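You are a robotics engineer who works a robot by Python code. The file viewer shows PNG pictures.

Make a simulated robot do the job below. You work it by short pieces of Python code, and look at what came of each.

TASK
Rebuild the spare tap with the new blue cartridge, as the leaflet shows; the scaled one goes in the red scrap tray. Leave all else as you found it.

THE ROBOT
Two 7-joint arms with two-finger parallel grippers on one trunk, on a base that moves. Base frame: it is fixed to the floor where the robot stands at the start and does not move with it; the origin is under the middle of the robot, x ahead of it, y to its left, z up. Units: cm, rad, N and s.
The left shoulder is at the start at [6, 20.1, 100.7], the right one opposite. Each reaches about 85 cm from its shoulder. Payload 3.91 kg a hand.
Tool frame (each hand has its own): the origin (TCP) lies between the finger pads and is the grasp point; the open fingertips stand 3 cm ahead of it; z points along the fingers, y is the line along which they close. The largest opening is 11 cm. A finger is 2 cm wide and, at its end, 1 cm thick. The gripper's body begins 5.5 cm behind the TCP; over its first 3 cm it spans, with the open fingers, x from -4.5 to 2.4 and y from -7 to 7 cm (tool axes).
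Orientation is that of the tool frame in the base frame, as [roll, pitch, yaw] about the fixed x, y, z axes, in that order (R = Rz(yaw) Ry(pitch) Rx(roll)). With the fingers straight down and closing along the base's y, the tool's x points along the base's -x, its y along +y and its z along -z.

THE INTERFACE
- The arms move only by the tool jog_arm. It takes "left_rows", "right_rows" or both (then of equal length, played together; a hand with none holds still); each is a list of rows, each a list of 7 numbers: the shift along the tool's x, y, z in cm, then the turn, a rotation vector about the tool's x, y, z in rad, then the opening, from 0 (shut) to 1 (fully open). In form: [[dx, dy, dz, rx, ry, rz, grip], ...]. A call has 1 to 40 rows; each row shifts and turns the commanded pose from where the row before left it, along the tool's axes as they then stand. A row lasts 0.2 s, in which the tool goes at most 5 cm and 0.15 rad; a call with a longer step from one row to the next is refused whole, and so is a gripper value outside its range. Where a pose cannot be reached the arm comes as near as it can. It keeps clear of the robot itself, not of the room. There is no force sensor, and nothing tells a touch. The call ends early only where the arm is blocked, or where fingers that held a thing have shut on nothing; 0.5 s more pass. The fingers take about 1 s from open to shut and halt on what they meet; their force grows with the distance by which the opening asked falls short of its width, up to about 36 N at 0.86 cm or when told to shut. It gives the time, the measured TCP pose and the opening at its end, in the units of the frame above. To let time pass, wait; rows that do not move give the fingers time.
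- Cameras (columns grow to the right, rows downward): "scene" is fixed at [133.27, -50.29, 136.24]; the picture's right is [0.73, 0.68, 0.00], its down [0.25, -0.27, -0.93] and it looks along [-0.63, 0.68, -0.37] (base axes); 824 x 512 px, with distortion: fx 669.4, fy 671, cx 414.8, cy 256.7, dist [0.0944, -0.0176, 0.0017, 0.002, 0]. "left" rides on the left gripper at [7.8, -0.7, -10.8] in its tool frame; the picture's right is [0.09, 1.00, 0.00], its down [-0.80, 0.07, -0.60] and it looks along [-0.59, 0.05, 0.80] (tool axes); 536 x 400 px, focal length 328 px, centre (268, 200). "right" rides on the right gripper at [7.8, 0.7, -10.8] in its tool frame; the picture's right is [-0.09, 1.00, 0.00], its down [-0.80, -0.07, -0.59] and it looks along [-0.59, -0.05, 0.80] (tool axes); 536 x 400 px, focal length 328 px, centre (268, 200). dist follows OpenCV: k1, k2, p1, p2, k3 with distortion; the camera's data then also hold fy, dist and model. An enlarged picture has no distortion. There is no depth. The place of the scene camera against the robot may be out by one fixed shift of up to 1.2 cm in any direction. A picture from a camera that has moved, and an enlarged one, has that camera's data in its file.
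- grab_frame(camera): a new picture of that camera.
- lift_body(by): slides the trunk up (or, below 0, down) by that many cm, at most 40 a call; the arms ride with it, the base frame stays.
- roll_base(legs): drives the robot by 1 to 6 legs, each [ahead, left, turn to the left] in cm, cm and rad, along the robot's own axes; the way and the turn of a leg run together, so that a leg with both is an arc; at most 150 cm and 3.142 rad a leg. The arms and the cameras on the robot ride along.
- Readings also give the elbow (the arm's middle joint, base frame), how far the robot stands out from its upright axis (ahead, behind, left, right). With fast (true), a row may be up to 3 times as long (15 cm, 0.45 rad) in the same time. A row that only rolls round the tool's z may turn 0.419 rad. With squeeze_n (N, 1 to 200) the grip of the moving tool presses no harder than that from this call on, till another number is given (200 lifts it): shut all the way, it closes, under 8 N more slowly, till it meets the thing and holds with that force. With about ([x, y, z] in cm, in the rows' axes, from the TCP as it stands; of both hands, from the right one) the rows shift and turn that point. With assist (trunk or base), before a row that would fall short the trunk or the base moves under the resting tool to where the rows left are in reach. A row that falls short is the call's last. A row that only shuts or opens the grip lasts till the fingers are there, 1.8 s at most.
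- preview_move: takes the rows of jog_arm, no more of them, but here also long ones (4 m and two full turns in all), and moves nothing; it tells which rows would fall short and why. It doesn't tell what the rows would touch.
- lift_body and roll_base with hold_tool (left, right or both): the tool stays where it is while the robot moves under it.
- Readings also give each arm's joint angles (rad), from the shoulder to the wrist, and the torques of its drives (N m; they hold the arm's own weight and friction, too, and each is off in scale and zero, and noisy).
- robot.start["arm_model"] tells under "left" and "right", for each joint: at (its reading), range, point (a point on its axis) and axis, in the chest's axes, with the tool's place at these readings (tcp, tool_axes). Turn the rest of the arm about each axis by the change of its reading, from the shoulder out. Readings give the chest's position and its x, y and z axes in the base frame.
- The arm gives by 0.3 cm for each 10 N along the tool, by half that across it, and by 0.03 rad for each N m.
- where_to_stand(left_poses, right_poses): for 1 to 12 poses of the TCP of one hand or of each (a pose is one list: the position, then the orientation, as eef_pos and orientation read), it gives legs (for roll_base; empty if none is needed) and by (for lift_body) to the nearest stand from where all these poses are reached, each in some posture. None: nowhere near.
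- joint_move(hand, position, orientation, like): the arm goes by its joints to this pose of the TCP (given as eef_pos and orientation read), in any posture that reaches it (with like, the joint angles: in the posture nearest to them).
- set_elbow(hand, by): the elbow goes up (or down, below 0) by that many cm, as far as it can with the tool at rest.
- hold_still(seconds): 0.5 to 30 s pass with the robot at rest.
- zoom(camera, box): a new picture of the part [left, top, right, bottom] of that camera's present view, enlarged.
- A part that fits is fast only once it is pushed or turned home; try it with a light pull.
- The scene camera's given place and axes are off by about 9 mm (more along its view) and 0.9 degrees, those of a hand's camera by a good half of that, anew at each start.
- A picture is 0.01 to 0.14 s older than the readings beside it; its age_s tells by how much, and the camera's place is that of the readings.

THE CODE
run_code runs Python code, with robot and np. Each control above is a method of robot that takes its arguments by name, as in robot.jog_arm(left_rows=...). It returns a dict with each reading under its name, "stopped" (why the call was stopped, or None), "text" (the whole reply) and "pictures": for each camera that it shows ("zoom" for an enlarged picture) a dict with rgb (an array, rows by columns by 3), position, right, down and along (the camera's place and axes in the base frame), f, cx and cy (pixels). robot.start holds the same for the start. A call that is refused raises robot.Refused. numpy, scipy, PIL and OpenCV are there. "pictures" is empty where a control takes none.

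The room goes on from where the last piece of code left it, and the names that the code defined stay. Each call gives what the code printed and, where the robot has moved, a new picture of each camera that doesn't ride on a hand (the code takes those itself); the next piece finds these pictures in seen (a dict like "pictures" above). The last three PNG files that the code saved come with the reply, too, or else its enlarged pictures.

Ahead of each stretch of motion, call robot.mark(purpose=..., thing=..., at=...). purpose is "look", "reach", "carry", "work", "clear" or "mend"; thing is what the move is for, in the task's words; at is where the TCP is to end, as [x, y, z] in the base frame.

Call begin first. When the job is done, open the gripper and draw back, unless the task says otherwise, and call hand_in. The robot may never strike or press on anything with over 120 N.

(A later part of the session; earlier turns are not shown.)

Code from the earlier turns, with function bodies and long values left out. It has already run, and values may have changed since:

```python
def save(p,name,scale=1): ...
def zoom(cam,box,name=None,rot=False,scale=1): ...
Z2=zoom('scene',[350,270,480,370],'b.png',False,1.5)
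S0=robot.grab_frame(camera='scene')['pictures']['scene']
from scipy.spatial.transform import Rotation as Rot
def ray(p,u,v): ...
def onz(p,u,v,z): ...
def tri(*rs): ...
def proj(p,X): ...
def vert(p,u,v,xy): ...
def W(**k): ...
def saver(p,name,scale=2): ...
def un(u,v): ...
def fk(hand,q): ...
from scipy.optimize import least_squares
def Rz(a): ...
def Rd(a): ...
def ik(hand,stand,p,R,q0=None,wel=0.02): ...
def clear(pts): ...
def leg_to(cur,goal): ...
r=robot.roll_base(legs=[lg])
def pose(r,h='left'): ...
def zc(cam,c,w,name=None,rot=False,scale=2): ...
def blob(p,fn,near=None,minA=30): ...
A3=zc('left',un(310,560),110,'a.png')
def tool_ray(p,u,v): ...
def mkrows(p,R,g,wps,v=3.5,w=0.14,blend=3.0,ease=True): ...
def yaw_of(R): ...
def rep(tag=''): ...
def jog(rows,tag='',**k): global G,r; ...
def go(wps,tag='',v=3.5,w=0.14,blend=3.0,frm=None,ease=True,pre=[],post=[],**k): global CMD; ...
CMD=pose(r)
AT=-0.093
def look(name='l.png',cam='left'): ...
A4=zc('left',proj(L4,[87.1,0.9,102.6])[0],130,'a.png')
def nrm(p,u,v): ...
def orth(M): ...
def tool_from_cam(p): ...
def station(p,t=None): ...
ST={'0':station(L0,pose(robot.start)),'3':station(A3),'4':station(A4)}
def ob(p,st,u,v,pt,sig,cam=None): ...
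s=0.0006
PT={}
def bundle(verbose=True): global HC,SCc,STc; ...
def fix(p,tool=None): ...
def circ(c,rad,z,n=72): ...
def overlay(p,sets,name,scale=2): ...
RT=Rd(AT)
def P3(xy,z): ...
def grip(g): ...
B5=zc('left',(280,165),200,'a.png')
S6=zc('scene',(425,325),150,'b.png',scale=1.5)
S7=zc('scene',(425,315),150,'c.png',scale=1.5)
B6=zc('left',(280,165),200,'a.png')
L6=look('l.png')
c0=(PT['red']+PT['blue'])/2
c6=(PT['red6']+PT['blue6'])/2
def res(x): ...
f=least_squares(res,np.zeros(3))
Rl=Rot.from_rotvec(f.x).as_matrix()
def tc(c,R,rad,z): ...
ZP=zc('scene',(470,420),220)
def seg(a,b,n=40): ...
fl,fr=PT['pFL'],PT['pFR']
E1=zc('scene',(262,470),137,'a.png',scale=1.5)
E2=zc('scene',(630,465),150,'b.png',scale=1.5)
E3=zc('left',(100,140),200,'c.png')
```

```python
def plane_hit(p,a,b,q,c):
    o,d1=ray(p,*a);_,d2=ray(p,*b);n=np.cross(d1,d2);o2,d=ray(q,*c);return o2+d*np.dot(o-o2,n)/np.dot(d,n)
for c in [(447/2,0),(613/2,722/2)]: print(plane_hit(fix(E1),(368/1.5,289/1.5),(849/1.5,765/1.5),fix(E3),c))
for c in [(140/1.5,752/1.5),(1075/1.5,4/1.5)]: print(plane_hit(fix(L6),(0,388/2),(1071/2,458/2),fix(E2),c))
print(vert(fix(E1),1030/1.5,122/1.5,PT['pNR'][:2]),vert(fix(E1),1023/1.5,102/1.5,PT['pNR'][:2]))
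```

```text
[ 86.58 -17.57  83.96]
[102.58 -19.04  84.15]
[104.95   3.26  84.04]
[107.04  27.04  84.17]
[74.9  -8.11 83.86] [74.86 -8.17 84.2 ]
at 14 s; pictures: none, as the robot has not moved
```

```python
TZ=84.1
AX=c0[:2].copy()
pn,Rn=STc['6'];bn=c6+Rl@np.array([0,0,-2.5])
LP=np.array([85,19,TZ+0.05])
Rt_=Rl.T@Rn;pt_=LP+Rl.T@(pn-bn)
print(pt_)
robot.mark(purpose='carry',thing='lever',at=pt_.tolist())
go([(CMD[0]+[0,0.3,2.2],RT,0),([86,14,107],None,0),(pt_+[0,0,7],Rt_,0),(pt_+[0,0,1.2],Rt_,0)],v=3.2,blend=5,post=[list(Rt_.T@np.array([0,0,-0.7]))+[0,0,0,0],list(Rt_.T@np.array([0,0,-0.5]))+[0,0,0,0]])
c=proj(fix(S0),LP+[-1,0,2])[0]
S9=zc('scene',c,137,'a.png',scale=1.5)
B7=zc('left',(280,165),200,'b.png')
```

```text
[85.54 18.83 88.36]
 t 17.0 pos [85.1  19.   88.23] a -0.081 zaxis [-0.141, 0.0812] w 4.3 stopped None
   q [0.496, 0.77, -0.269, 1.403, -0.183, 0.925, 0.162] tau [-4.13, -13.41, 1.07, -5.56, -0.06, 0.18, -0.02] elb [66.66, 21.68, 131.01] chest [20.37, 13.9, 112.16]
   rows 14 meas-cmd [-0.44  0.17 -0.13]
at 17 s; pictures: scene, a.png, b.png
```

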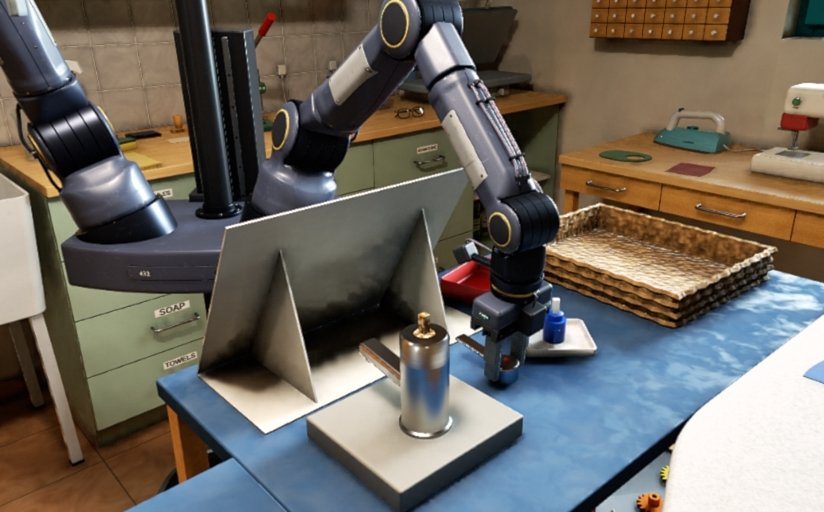

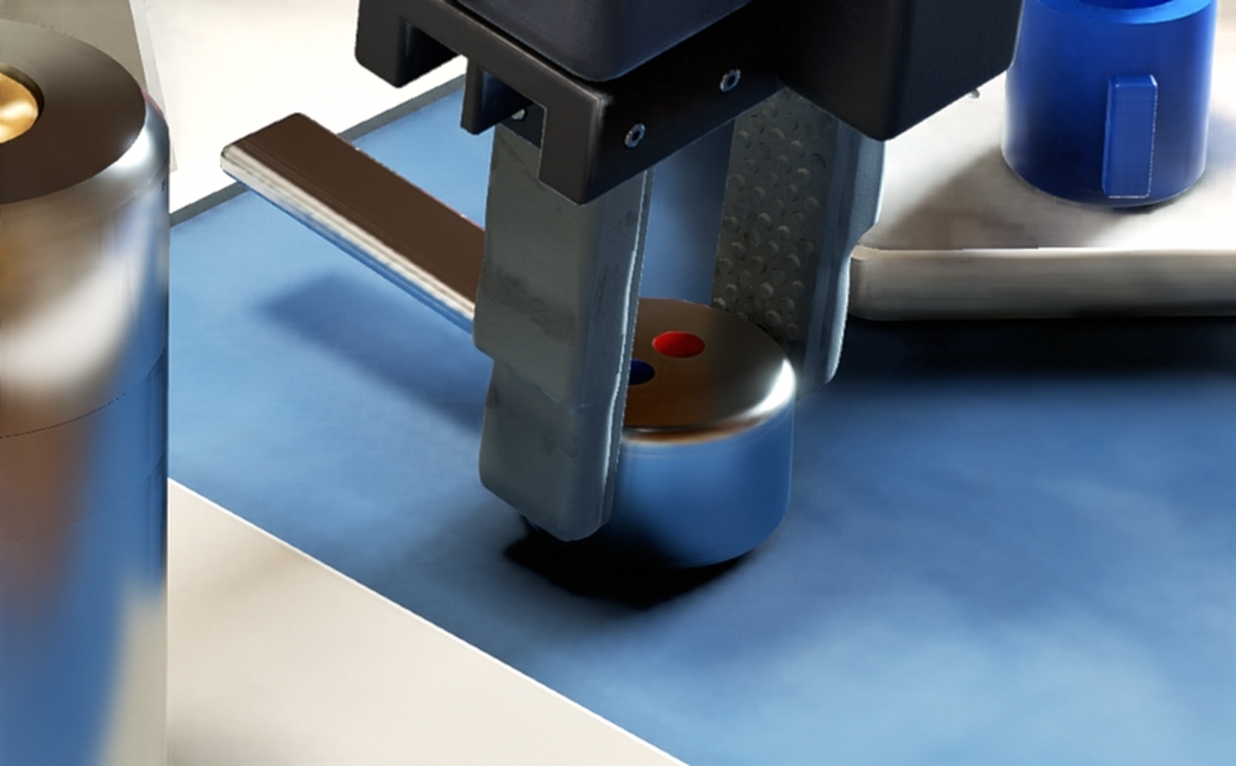

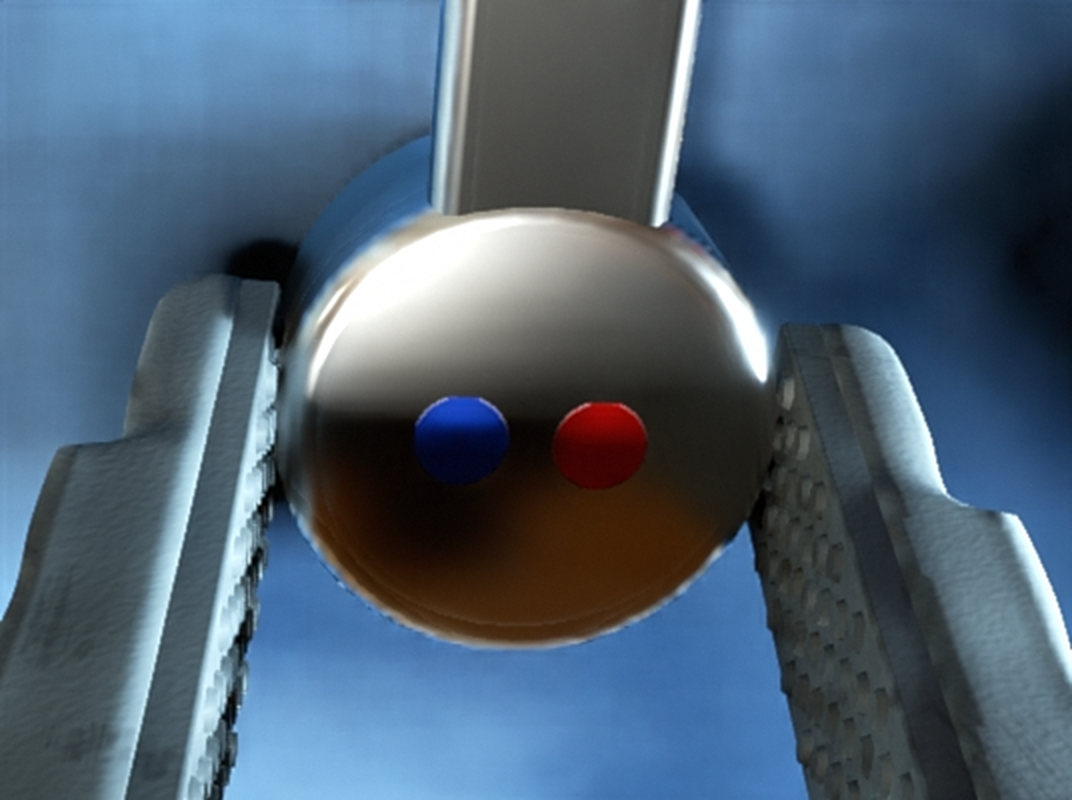

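```python
def here():
    p=robot.grab_frame(camera='left')['pictures']['left'];return station(p,pose(r))
_go=go
def go(wps,tag='',**k):
    if 'frm' not in k: k['frm']=here()
    _go(wps,tag,**k); h=here(); print('   avg',h[0],'avg-cmd',h[0]-CMD[0],'rot err',np.round(Rot.from_matrix(h[1]@CMD[1].T).as_rotvec(),4).tolist())
robot.mark(purpose='clear',thing='lever',at=[85.5,18.8,96])
jog(grip(0.6))
S10=zc('scene',c,137,'a.png',scale=1.5)
B8=zc('left',(280,165),200,'b.png')
ZD=99.6
robot.mark(purpose='reach',thing='dome',at=P3(AX,ZD).tolist())
go([([85.8,18.4,95],None,0.65),([86,14,107],RT,0.75),(P3(AX,108),RT,0.75),(P3(AX,104.5),RT,0.75)],blend=4)
B9=zc('left',(280,130),160,'c.png')
```

```text
t 18.0 pos [85.22 19.12 88.24] a -0.081 zaxis [-0.142, 0.0812] w 6.6 stopped None
   q [0.497, 0.771, -0.269, 1.398, -0.183, 0.929, 0.159] tau [-3.87, -13.31, 0.86, -5.14, -0.06, 0.23, 0.06] elb [66.81, 22.12, 131.17] chest [20.36, 13.9, 112.16]
 t 20.9 pos [ 86.72   0.4  104.61] a -0.094 zaxis [-0.0053, -0.0031] w 8.22 stopped None
   q [0.127, 0.689, -0.222, 1.136, -0.199, 1.232, 0.469] tau [-4.86, -13.27, 1.33, -6.7, -0.03, 0.02, -0.03] elb [61.72, 16.45, 135.64] chest [20.35, 13.85, 112.16]
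   rows 12 meas-cmd [ 0.11 -0.15  0.11]
   avg [ 86.68   0.45 104.64] avg-cmd [ 0.07 -0.09  0.14] rot err [-0.003, 0.0063, -0.0003]
at 21 s; pictures: scene, a.png, b.png, c.png
```

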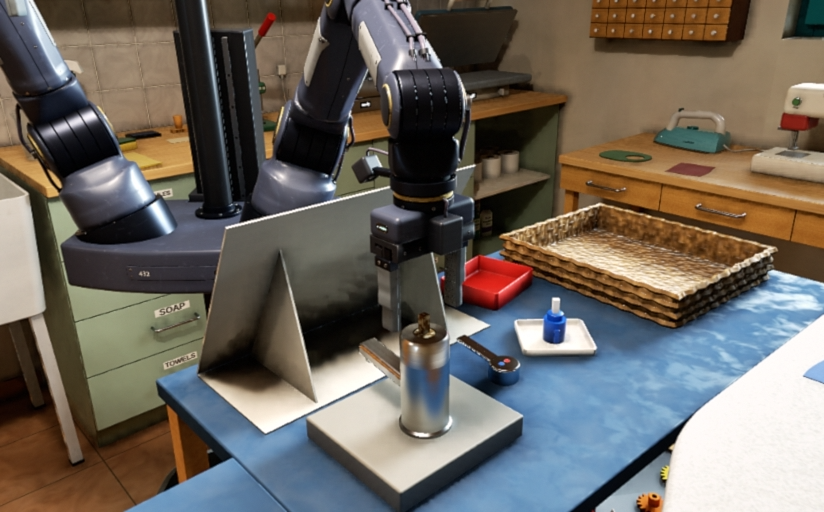

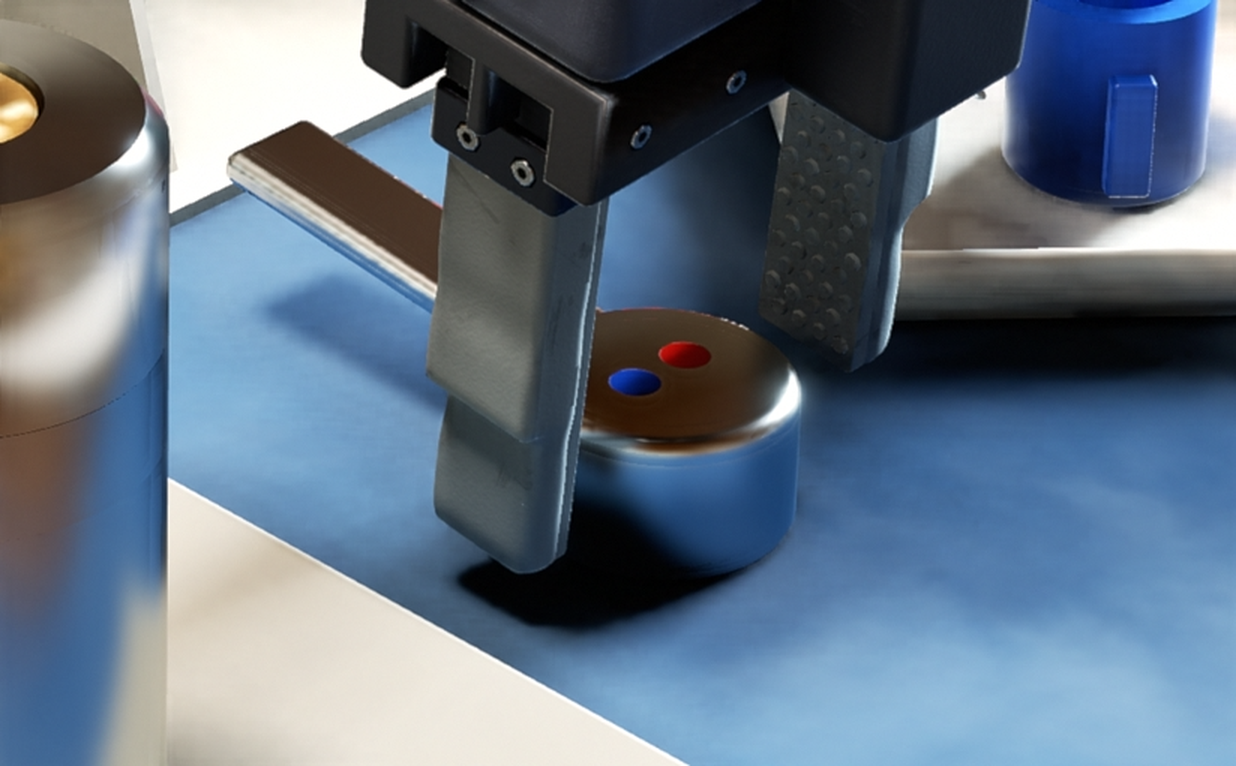

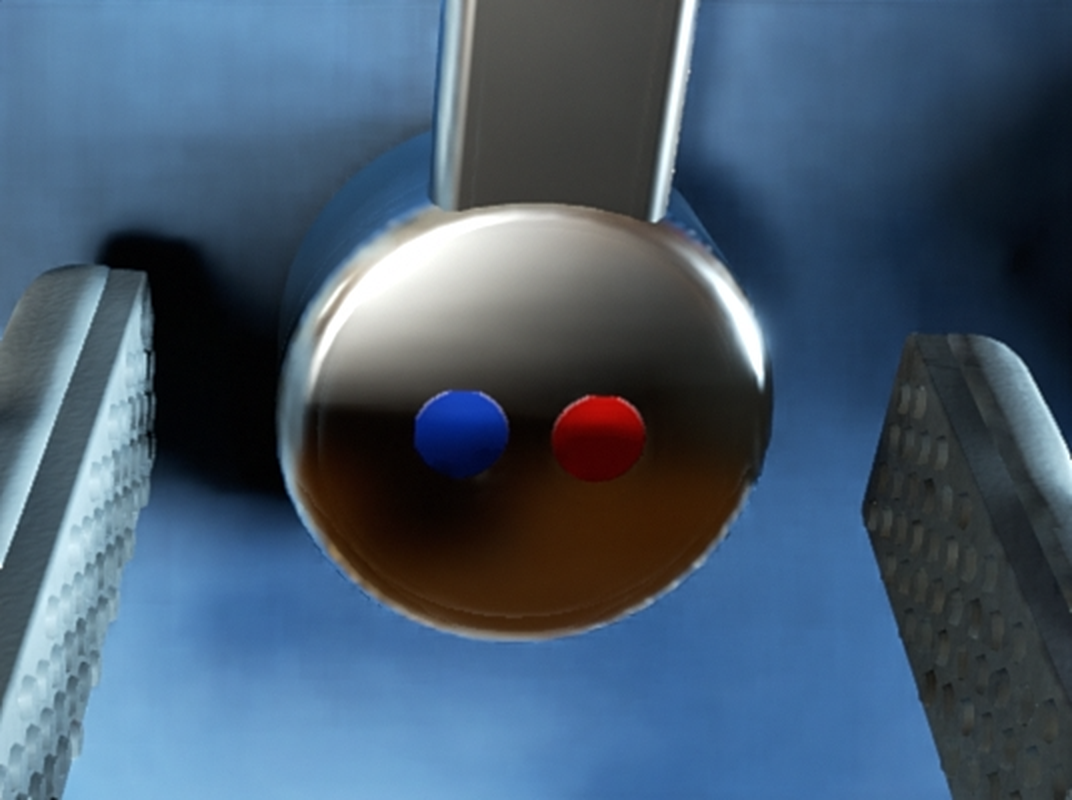

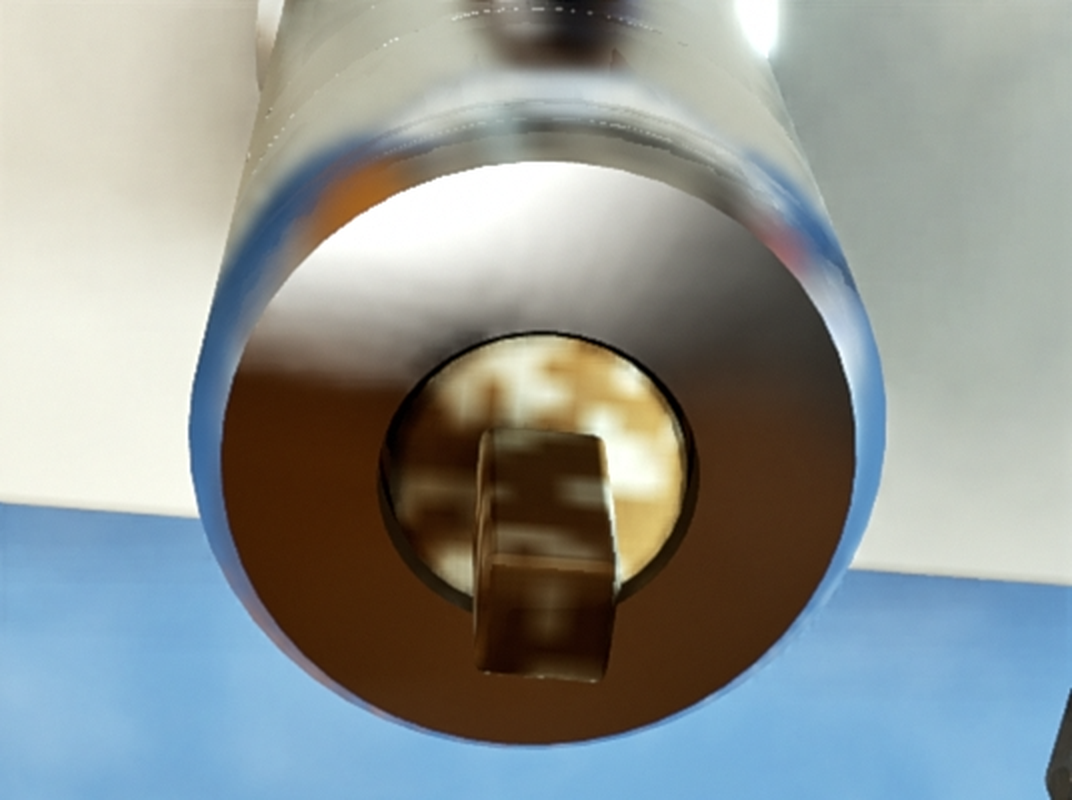

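```python
ST['8']=station(B8)
ob(B8,'8',598/2,438/2,'red8',s);ob(B8,'8',461/2,433/2,'blue8',s)
ob(S10,None,685/1.5,355/1.5,'red8',3e-4);ob(S10,None,634/1.5,381.5/1.5,'blue8',3e-4)
ob(S10,'8',566/1.5,552/1.5,np.array([-1,-3.3,3.]),0.0008);ob(S10,'8',850/1.5,372/1.5,np.array([-1,3.3,3.]),0.0008)
bundle(False);print(PT['red8'],PT['blue8'],(PT['red']+PT['blue'])/2)
def fitc(p,pts,z,sc):
    X=np.array([onz(p,(u+.5)/sc-.5,(v+.5)/sc-.5,z)[:2] for u,v in pts])
    a=np.linalg.lstsq(np.c_[2*X,np.ones(len(X))],(X**2).sum(1),rcond=None)[0];return np.r_[a[:2],np.sqrt(a[2]+a[0]**2+a[1]**2)]
print(fitc(fix(B9),[(221,455),(545,161),(857,450),(540,742),(320,248),(760,238)],99.35,2))
AX=((PT['red']+PT['blue'])/2)[:2]
go([(P3(AX,ZD),RT,0.68)],v=2,post=grip(0))
DG=here()
B10=zc('left',(280,165),220,'a.png')
S11=zc('scene',(425,335),150,'b.png',scale=1.5)
```

```text
hand [ 0.25 -0.5  -0.01] [-0.05  0.03 -0.03] scene [-0.86  1.19 -0.24] [-0.75  0.12  0.54] cost 27.13855886997011
[84.7  19.93 86.43] [84.6  18.75 86.44] [ 86.62   0.55 102.46]
[86.54  0.65  2.55]
 t 23.3 pos [86.74  0.57 99.59] a -0.094 zaxis [0.0049, -0.0011] w 5.54 stopped None
   q [0.155, 0.745, -0.227, 1.204, -0.201, 1.096, 0.473] tau [-5.65, -13.19, 1.57, -6.73, 0.17, 0.2, -0.03] elb [62.8, 15.76, 134.24] chest [20.35, 13.87, 112.16]
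   rows 5 meas-cmd [ 0.12  0.02 -0.01]
   avg [86.78  0.56 99.57] avg-cmd [ 0.16  0.01 -0.03] rot err [-0.0015, -0.0042, -0.0003]
at 23 s; pictures: scene, a.png, b.png
```

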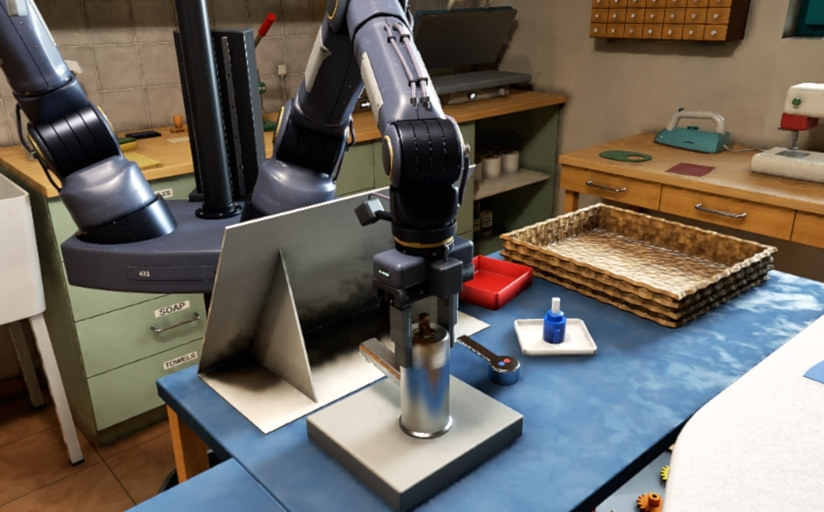

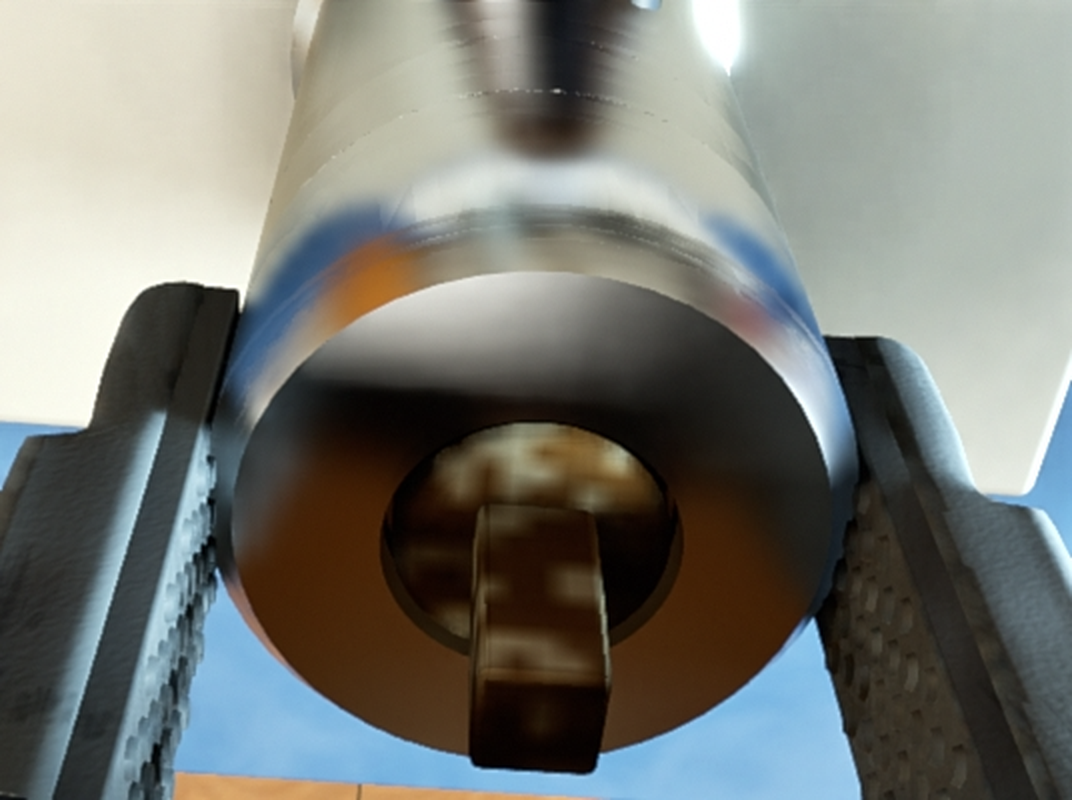

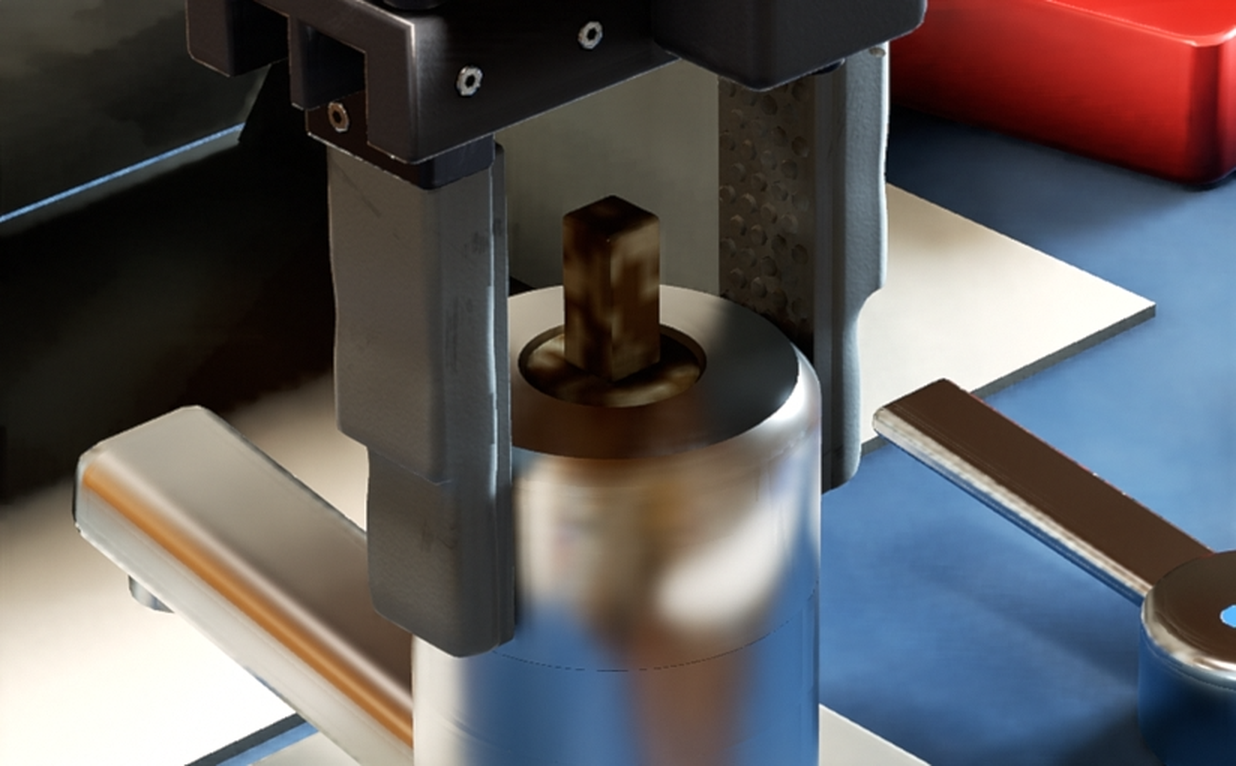

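```python
robot.mark(purpose='work',thing='dome',at=(DG[0]+[0,0,2.5]).tolist())
go([(DG[0]+[0,0,2.5],DG[1],0)],v=0.5)
B11=zc('left',(280,165),220,'a.png')
S12=zc('scene',(425,335),150,'b.png',scale=1.5)
```

```text
t 25.0 pos [ 86.61   0.68 102.11] a -0.094 zaxis [0.0049, -0.0011] w 5.54 stopped None
   q [0.154, 0.707, -0.199, 1.185, -0.223, 1.159, 0.485] tau [-5.13, -13.27, 1.28, -7.17, -0.04, 0.12, 0.03] elb [62.3, 16.58, 135.55] chest [20.35, 13.85, 112.14]
   rows 7 meas-cmd [-0.17  0.12  0.04]
   avg [ 86.62   0.64 102.15] avg-cmd [-0.16  0.08  0.08] rot err [-0.0004, 0.0008, -0.0004]
at 25 s; pictures: scene, a.png, b.png
```

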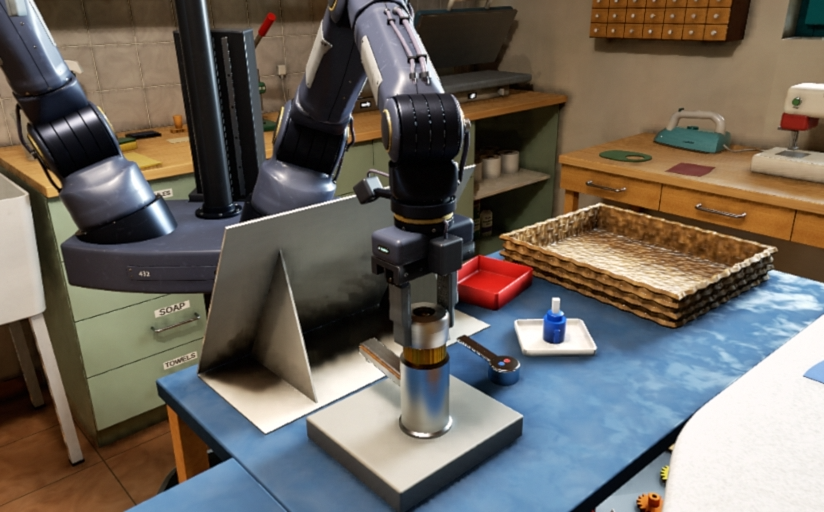

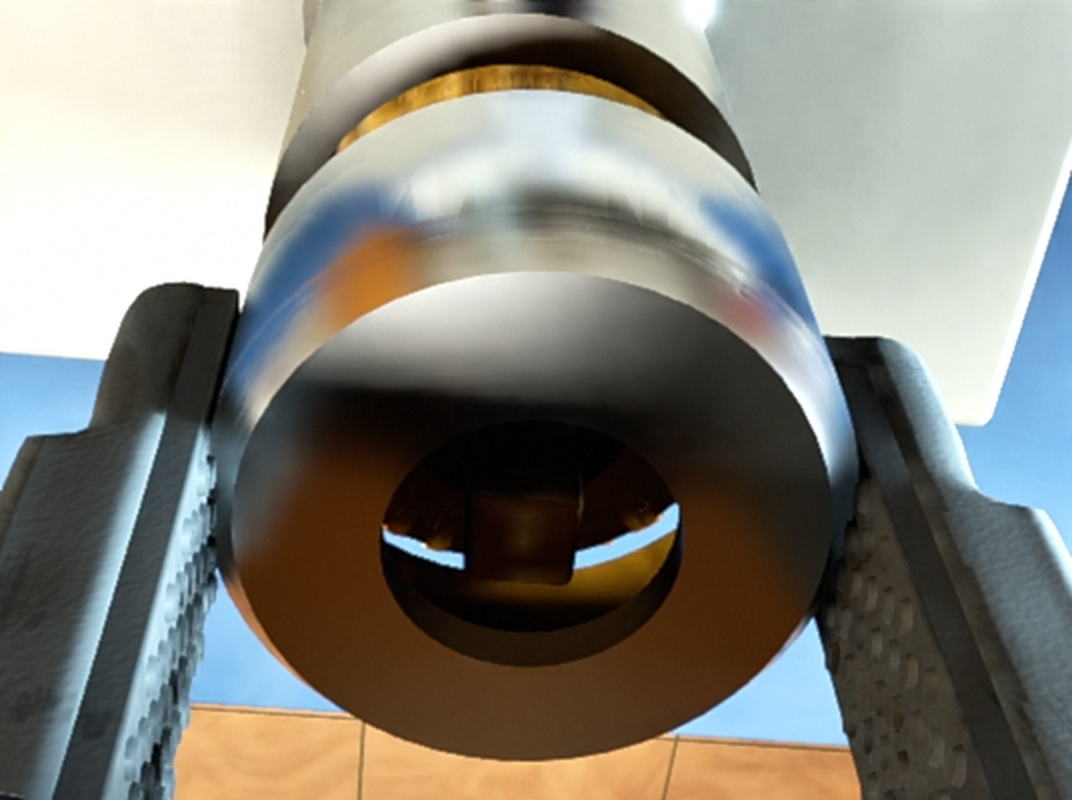

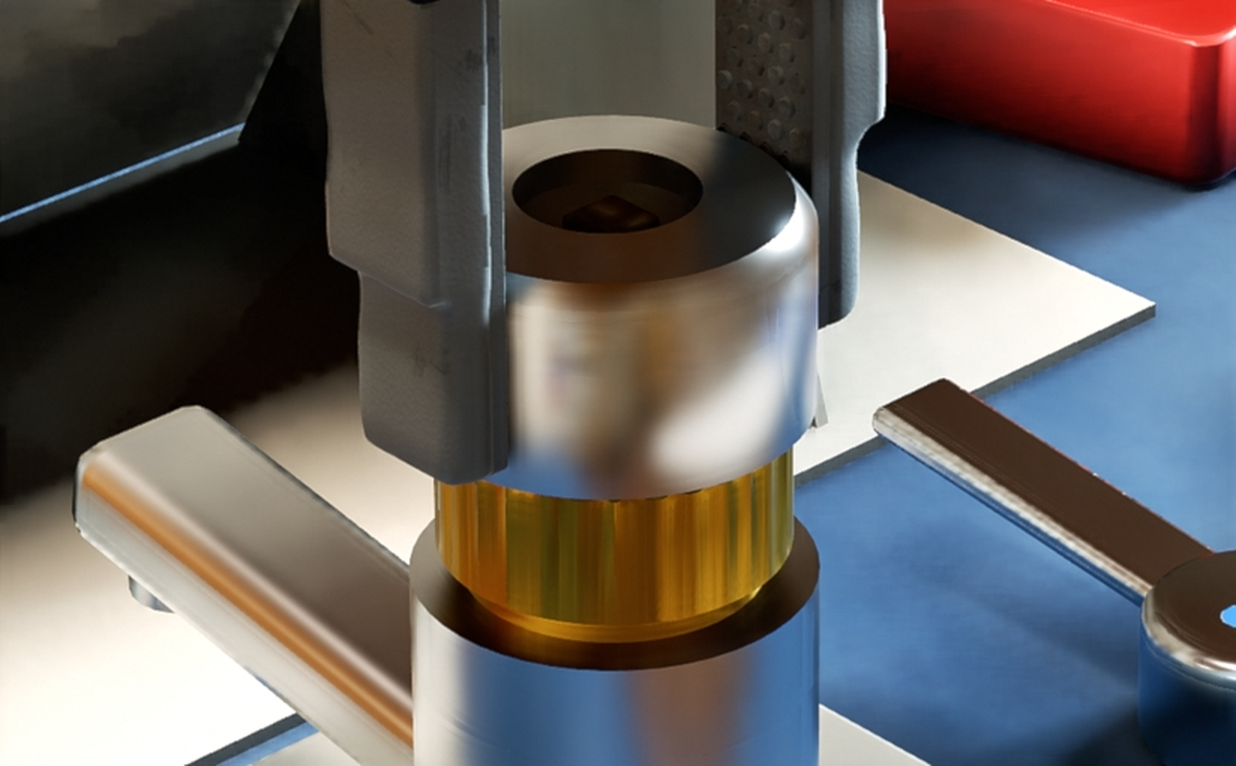

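```python
TZ=83.92
DP=np.array([95,17,TZ+3.33])
robot.mark(purpose='carry',thing='dome',at=DP.tolist())
go([(P3(AX,108.3),RT,0),([93,14,105],None,0),(DP+[0,0,8],RT,0),(DP+[0,0,1.2],RT,0)],v=3.2,blend=3,post=[[0,0,0.7,0,0,0,0],[0,0,0.5,0,0,0,0]])
cD=proj(fix(S0),DP+[0,0,-1])[0]
S13=zc('scene',cD,137,'a.png',scale=1.5)
S14=zc('scene',(425,335),150,'b.png',scale=1.5)
```

```text
t 28.7 pos [95.11 17.07 87.28] a -0.087 zaxis [0.005, 0.0002] w 5.54 stopped None
   q [0.578, 0.941, -0.202, 1.028, -0.129, 0.956, 0.096] tau [-4.1, -13.85, 0.98, -5.61, -0.09, 0.1, 0.05] elb [69.71, 21.61, 125.75] chest [20.35, 13.89, 112.15]
   rows 16 meas-cmd [0.11 0.07 0.03]
   avg [95.12 17.07 87.38] avg-cmd [0.12 0.07 0.13] rot err [-0.0003, -0.0043, 0.0078]
at 29 s; pictures: scene, a.png, b.png
```

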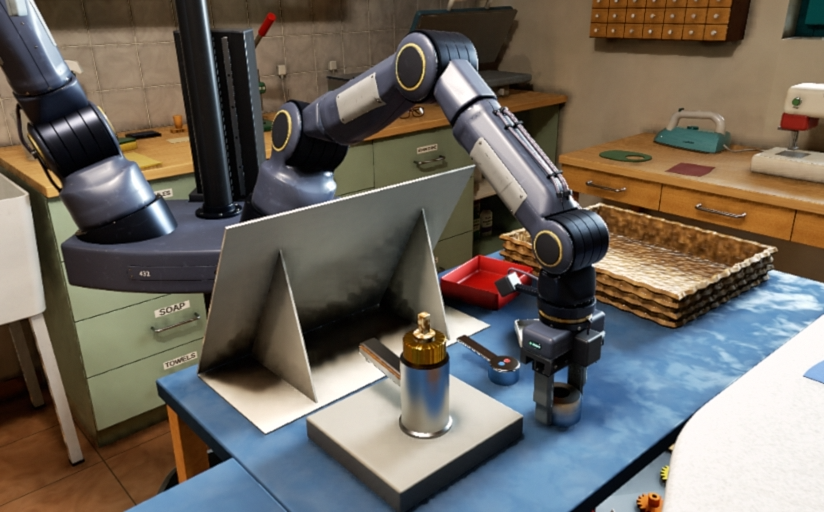

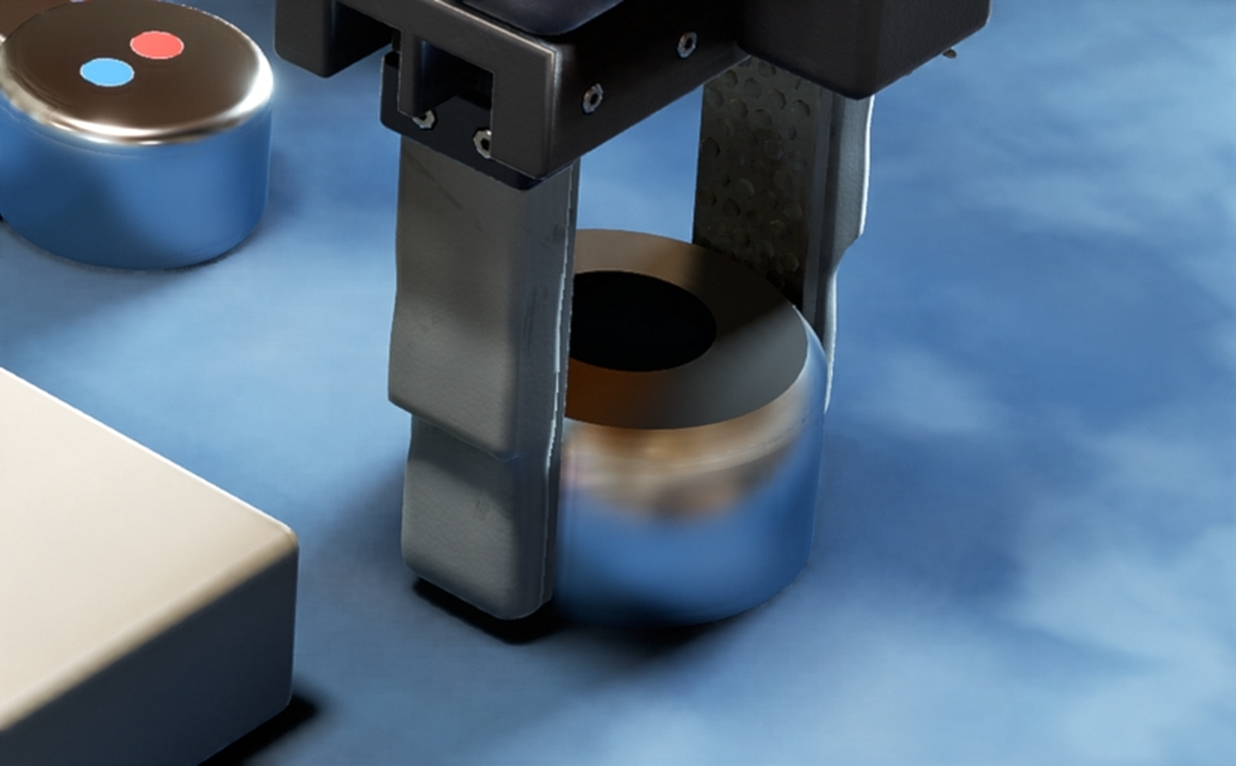

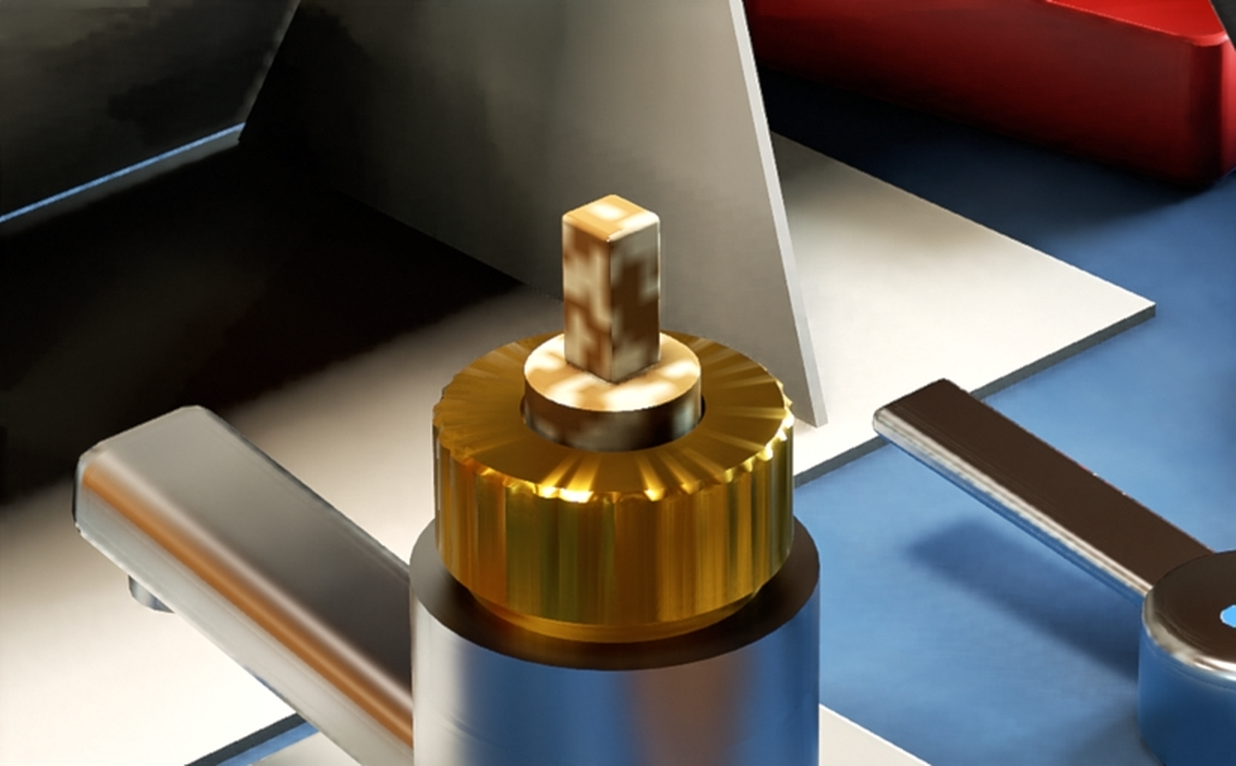

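```python
DPG=here()
robot.mark(purpose='clear',thing='dome',at=[95,17,95])
jog(grip(0.68))
S15=zc('scene',cD,137,'a.png',scale=1.5)
B15=zc('left',(280,165),220)
A0=-3.15
robot.mark(purpose='reach',thing='nut',at=P3(AX,99.8).tolist())
go([(DPG[0]+[0,0,4],Rd(AT-0.15),0.68),([94,15,105],Rd(-1.3),0.68),(P3(AX+[1,2],108),Rd(-2.5),0.68),(P3(AX,104),Rd(A0),0.68)],w=0.148,blend=4)
B16=zc('left',(280,130),160)
sets=[circ(AX,2.45,98.5),circ(AX,2.45,96.8),circ(AX,2.85,96.27),circ(AX,1.2,99.25)]
overlay(fix(S14),sets,'b.png',1.5);overlay(fix(B16),sets,'c.png')
```

```text
t 30.0 pos [95.07 16.94 87.25] a -0.087 zaxis [0.003, 0.0003] w 7.41 stopped None
   q [0.578, 0.942, -0.202, 1.025, -0.129, 0.96, 0.098] tau [-5.1, -15.35, 1.17, -6.55, -0.04, 0.16, 0.02] elb [69.71, 21.82, 125.52] chest [20.38, 13.89, 112.14]
 t 34.9 pos [ 86.65   0.37 103.93] a 3.132 zaxis [-0.001, 0.0046] w 7.41 stopped None
   q [0.457, 0.712, 0.382, 1.157, -0.621, 1.302, -2.353] tau [-4.99, -14.43, 2.67, -5.73, 0.0, 0.07, 0.05] elb [65.3, 22.02, 133.17] chest [20.36, 13.87, 112.21]
   rows 22 meas-cmd [ 0.03 -0.18 -0.07]
   avg [ 86.6    0.42 103.98] avg-cmd [-0.02 -0.13 -0.02] rot err [0.0045, -0.0006, -0.0019]
at 35 s; pictures: scene, a.png, b.png, c.png
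```

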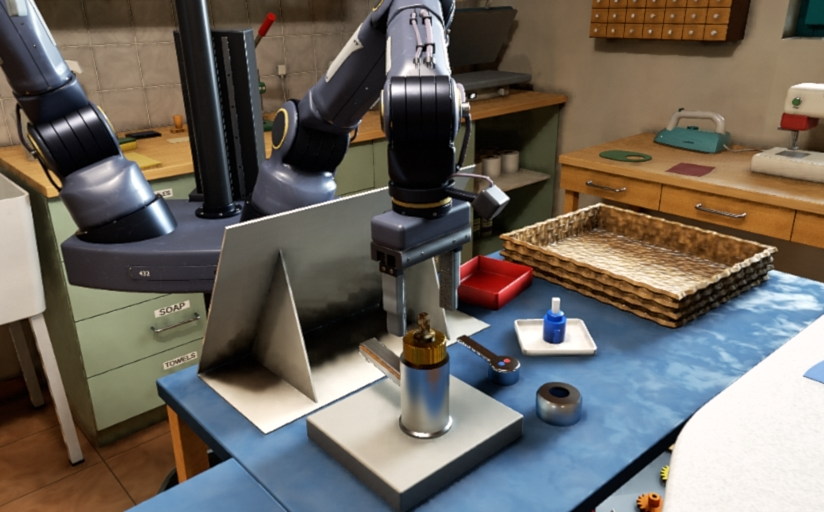

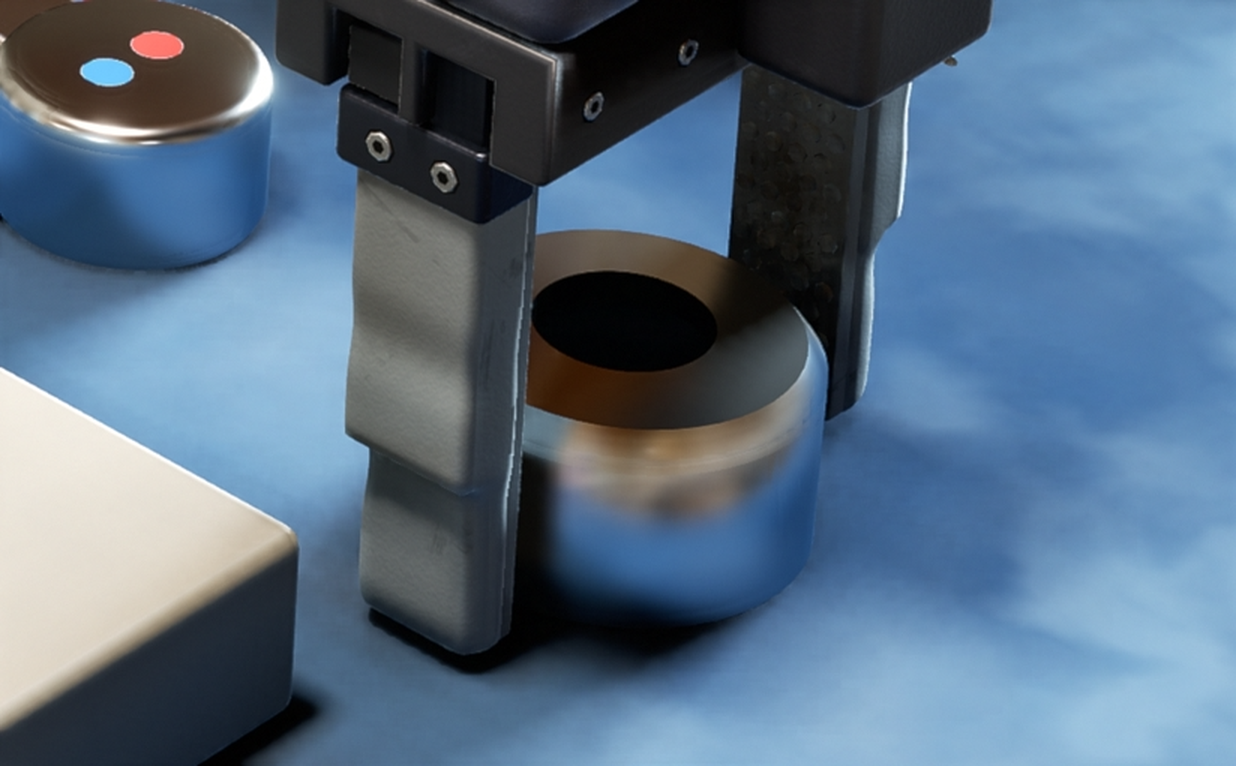

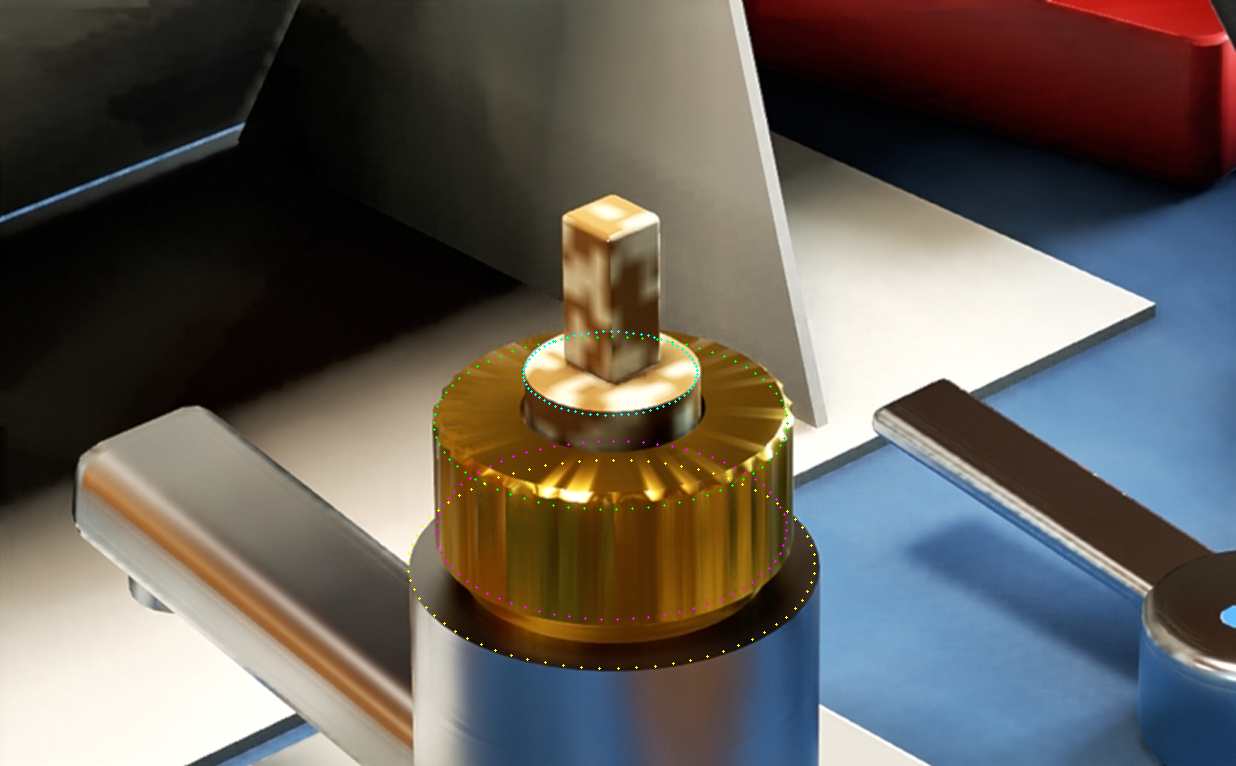

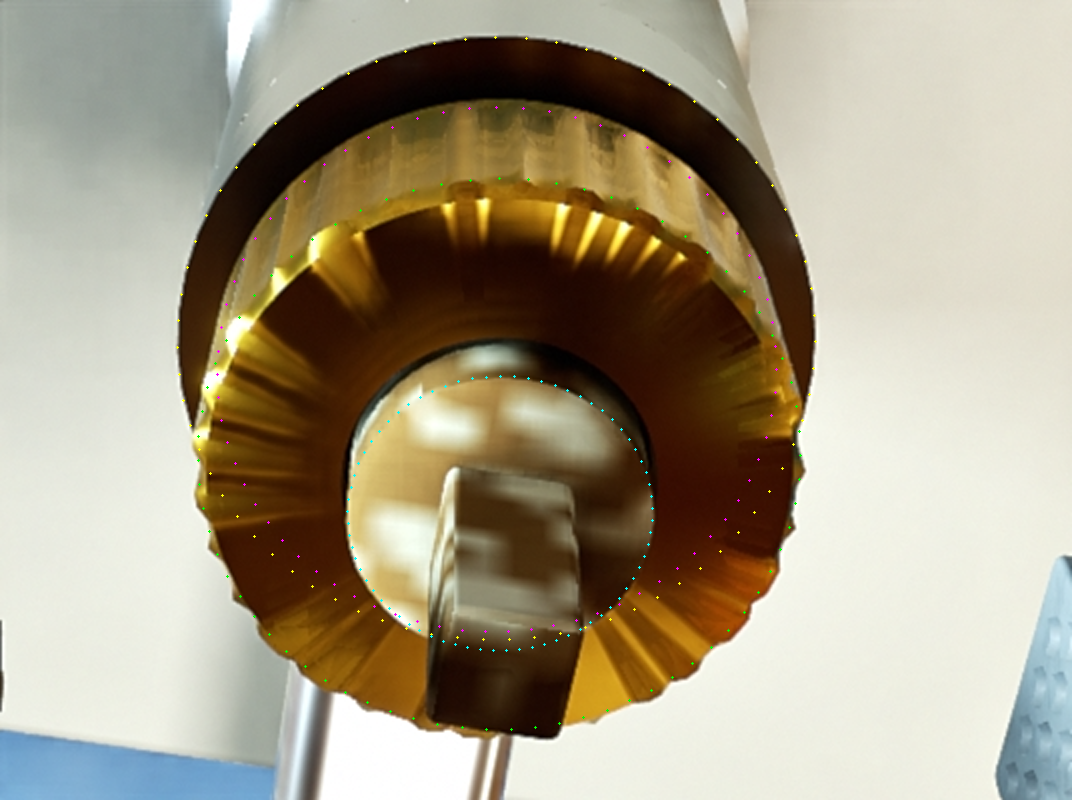

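```python
ZN=99.95
go([(P3(AX,ZN),Rd(A0),0.6)],v=2,post=grip(0))
NG=here()
N0=zc('left',(280,165),220,'a.png')
robot.mark(purpose='work',thing='nut',at=P3(AX,ZN).tolist())
jog([[0,0,0,0,0,-x,0] for x in (0.06,0.12,0.2,0.22,0.2)])
N1=zc('left',(280,165),220,'b.png')
S16=zc('scene',(425,335),150,'c.png',scale=1.5)
```

```text
t 37.1 pos [ 86.61   0.59 100.  ] a 3.132 zaxis [-0.001, 0.0006] w 4.93 stopped None
   q [0.48, 0.756, 0.365, 1.201, -0.635, 1.21, -2.34] tau [-4.91, -14.16, 3.25, -5.55, 0.13, -0.02, 0.01] elb [66.27, 21.76, 131.62] chest [20.36, 13.88, 112.21]
   rows 4 meas-cmd [-0.01  0.04  0.05]
   avg [ 86.63   0.6  100.01] avg-cmd [0.01 0.05 0.06] rot err [0.0, 0.0007, -0.0005]
 t 38.5 pos [ 86.61   0.61 100.02] a -2.353 zaxis [0.0004, -0.0018] w 4.93 stopped None
   q [0.396, 0.738, 0.211, 1.201, -0.522, 1.175, -1.602] tau [-5.79, -13.82, 2.69, -6.22, 0.16, 0.0, 0.03] elb [65.24, 20.32, 132.62] chest [20.36, 13.88, 112.21]
at 39 s; pictures: scene, a.png, b.png, c.png
```

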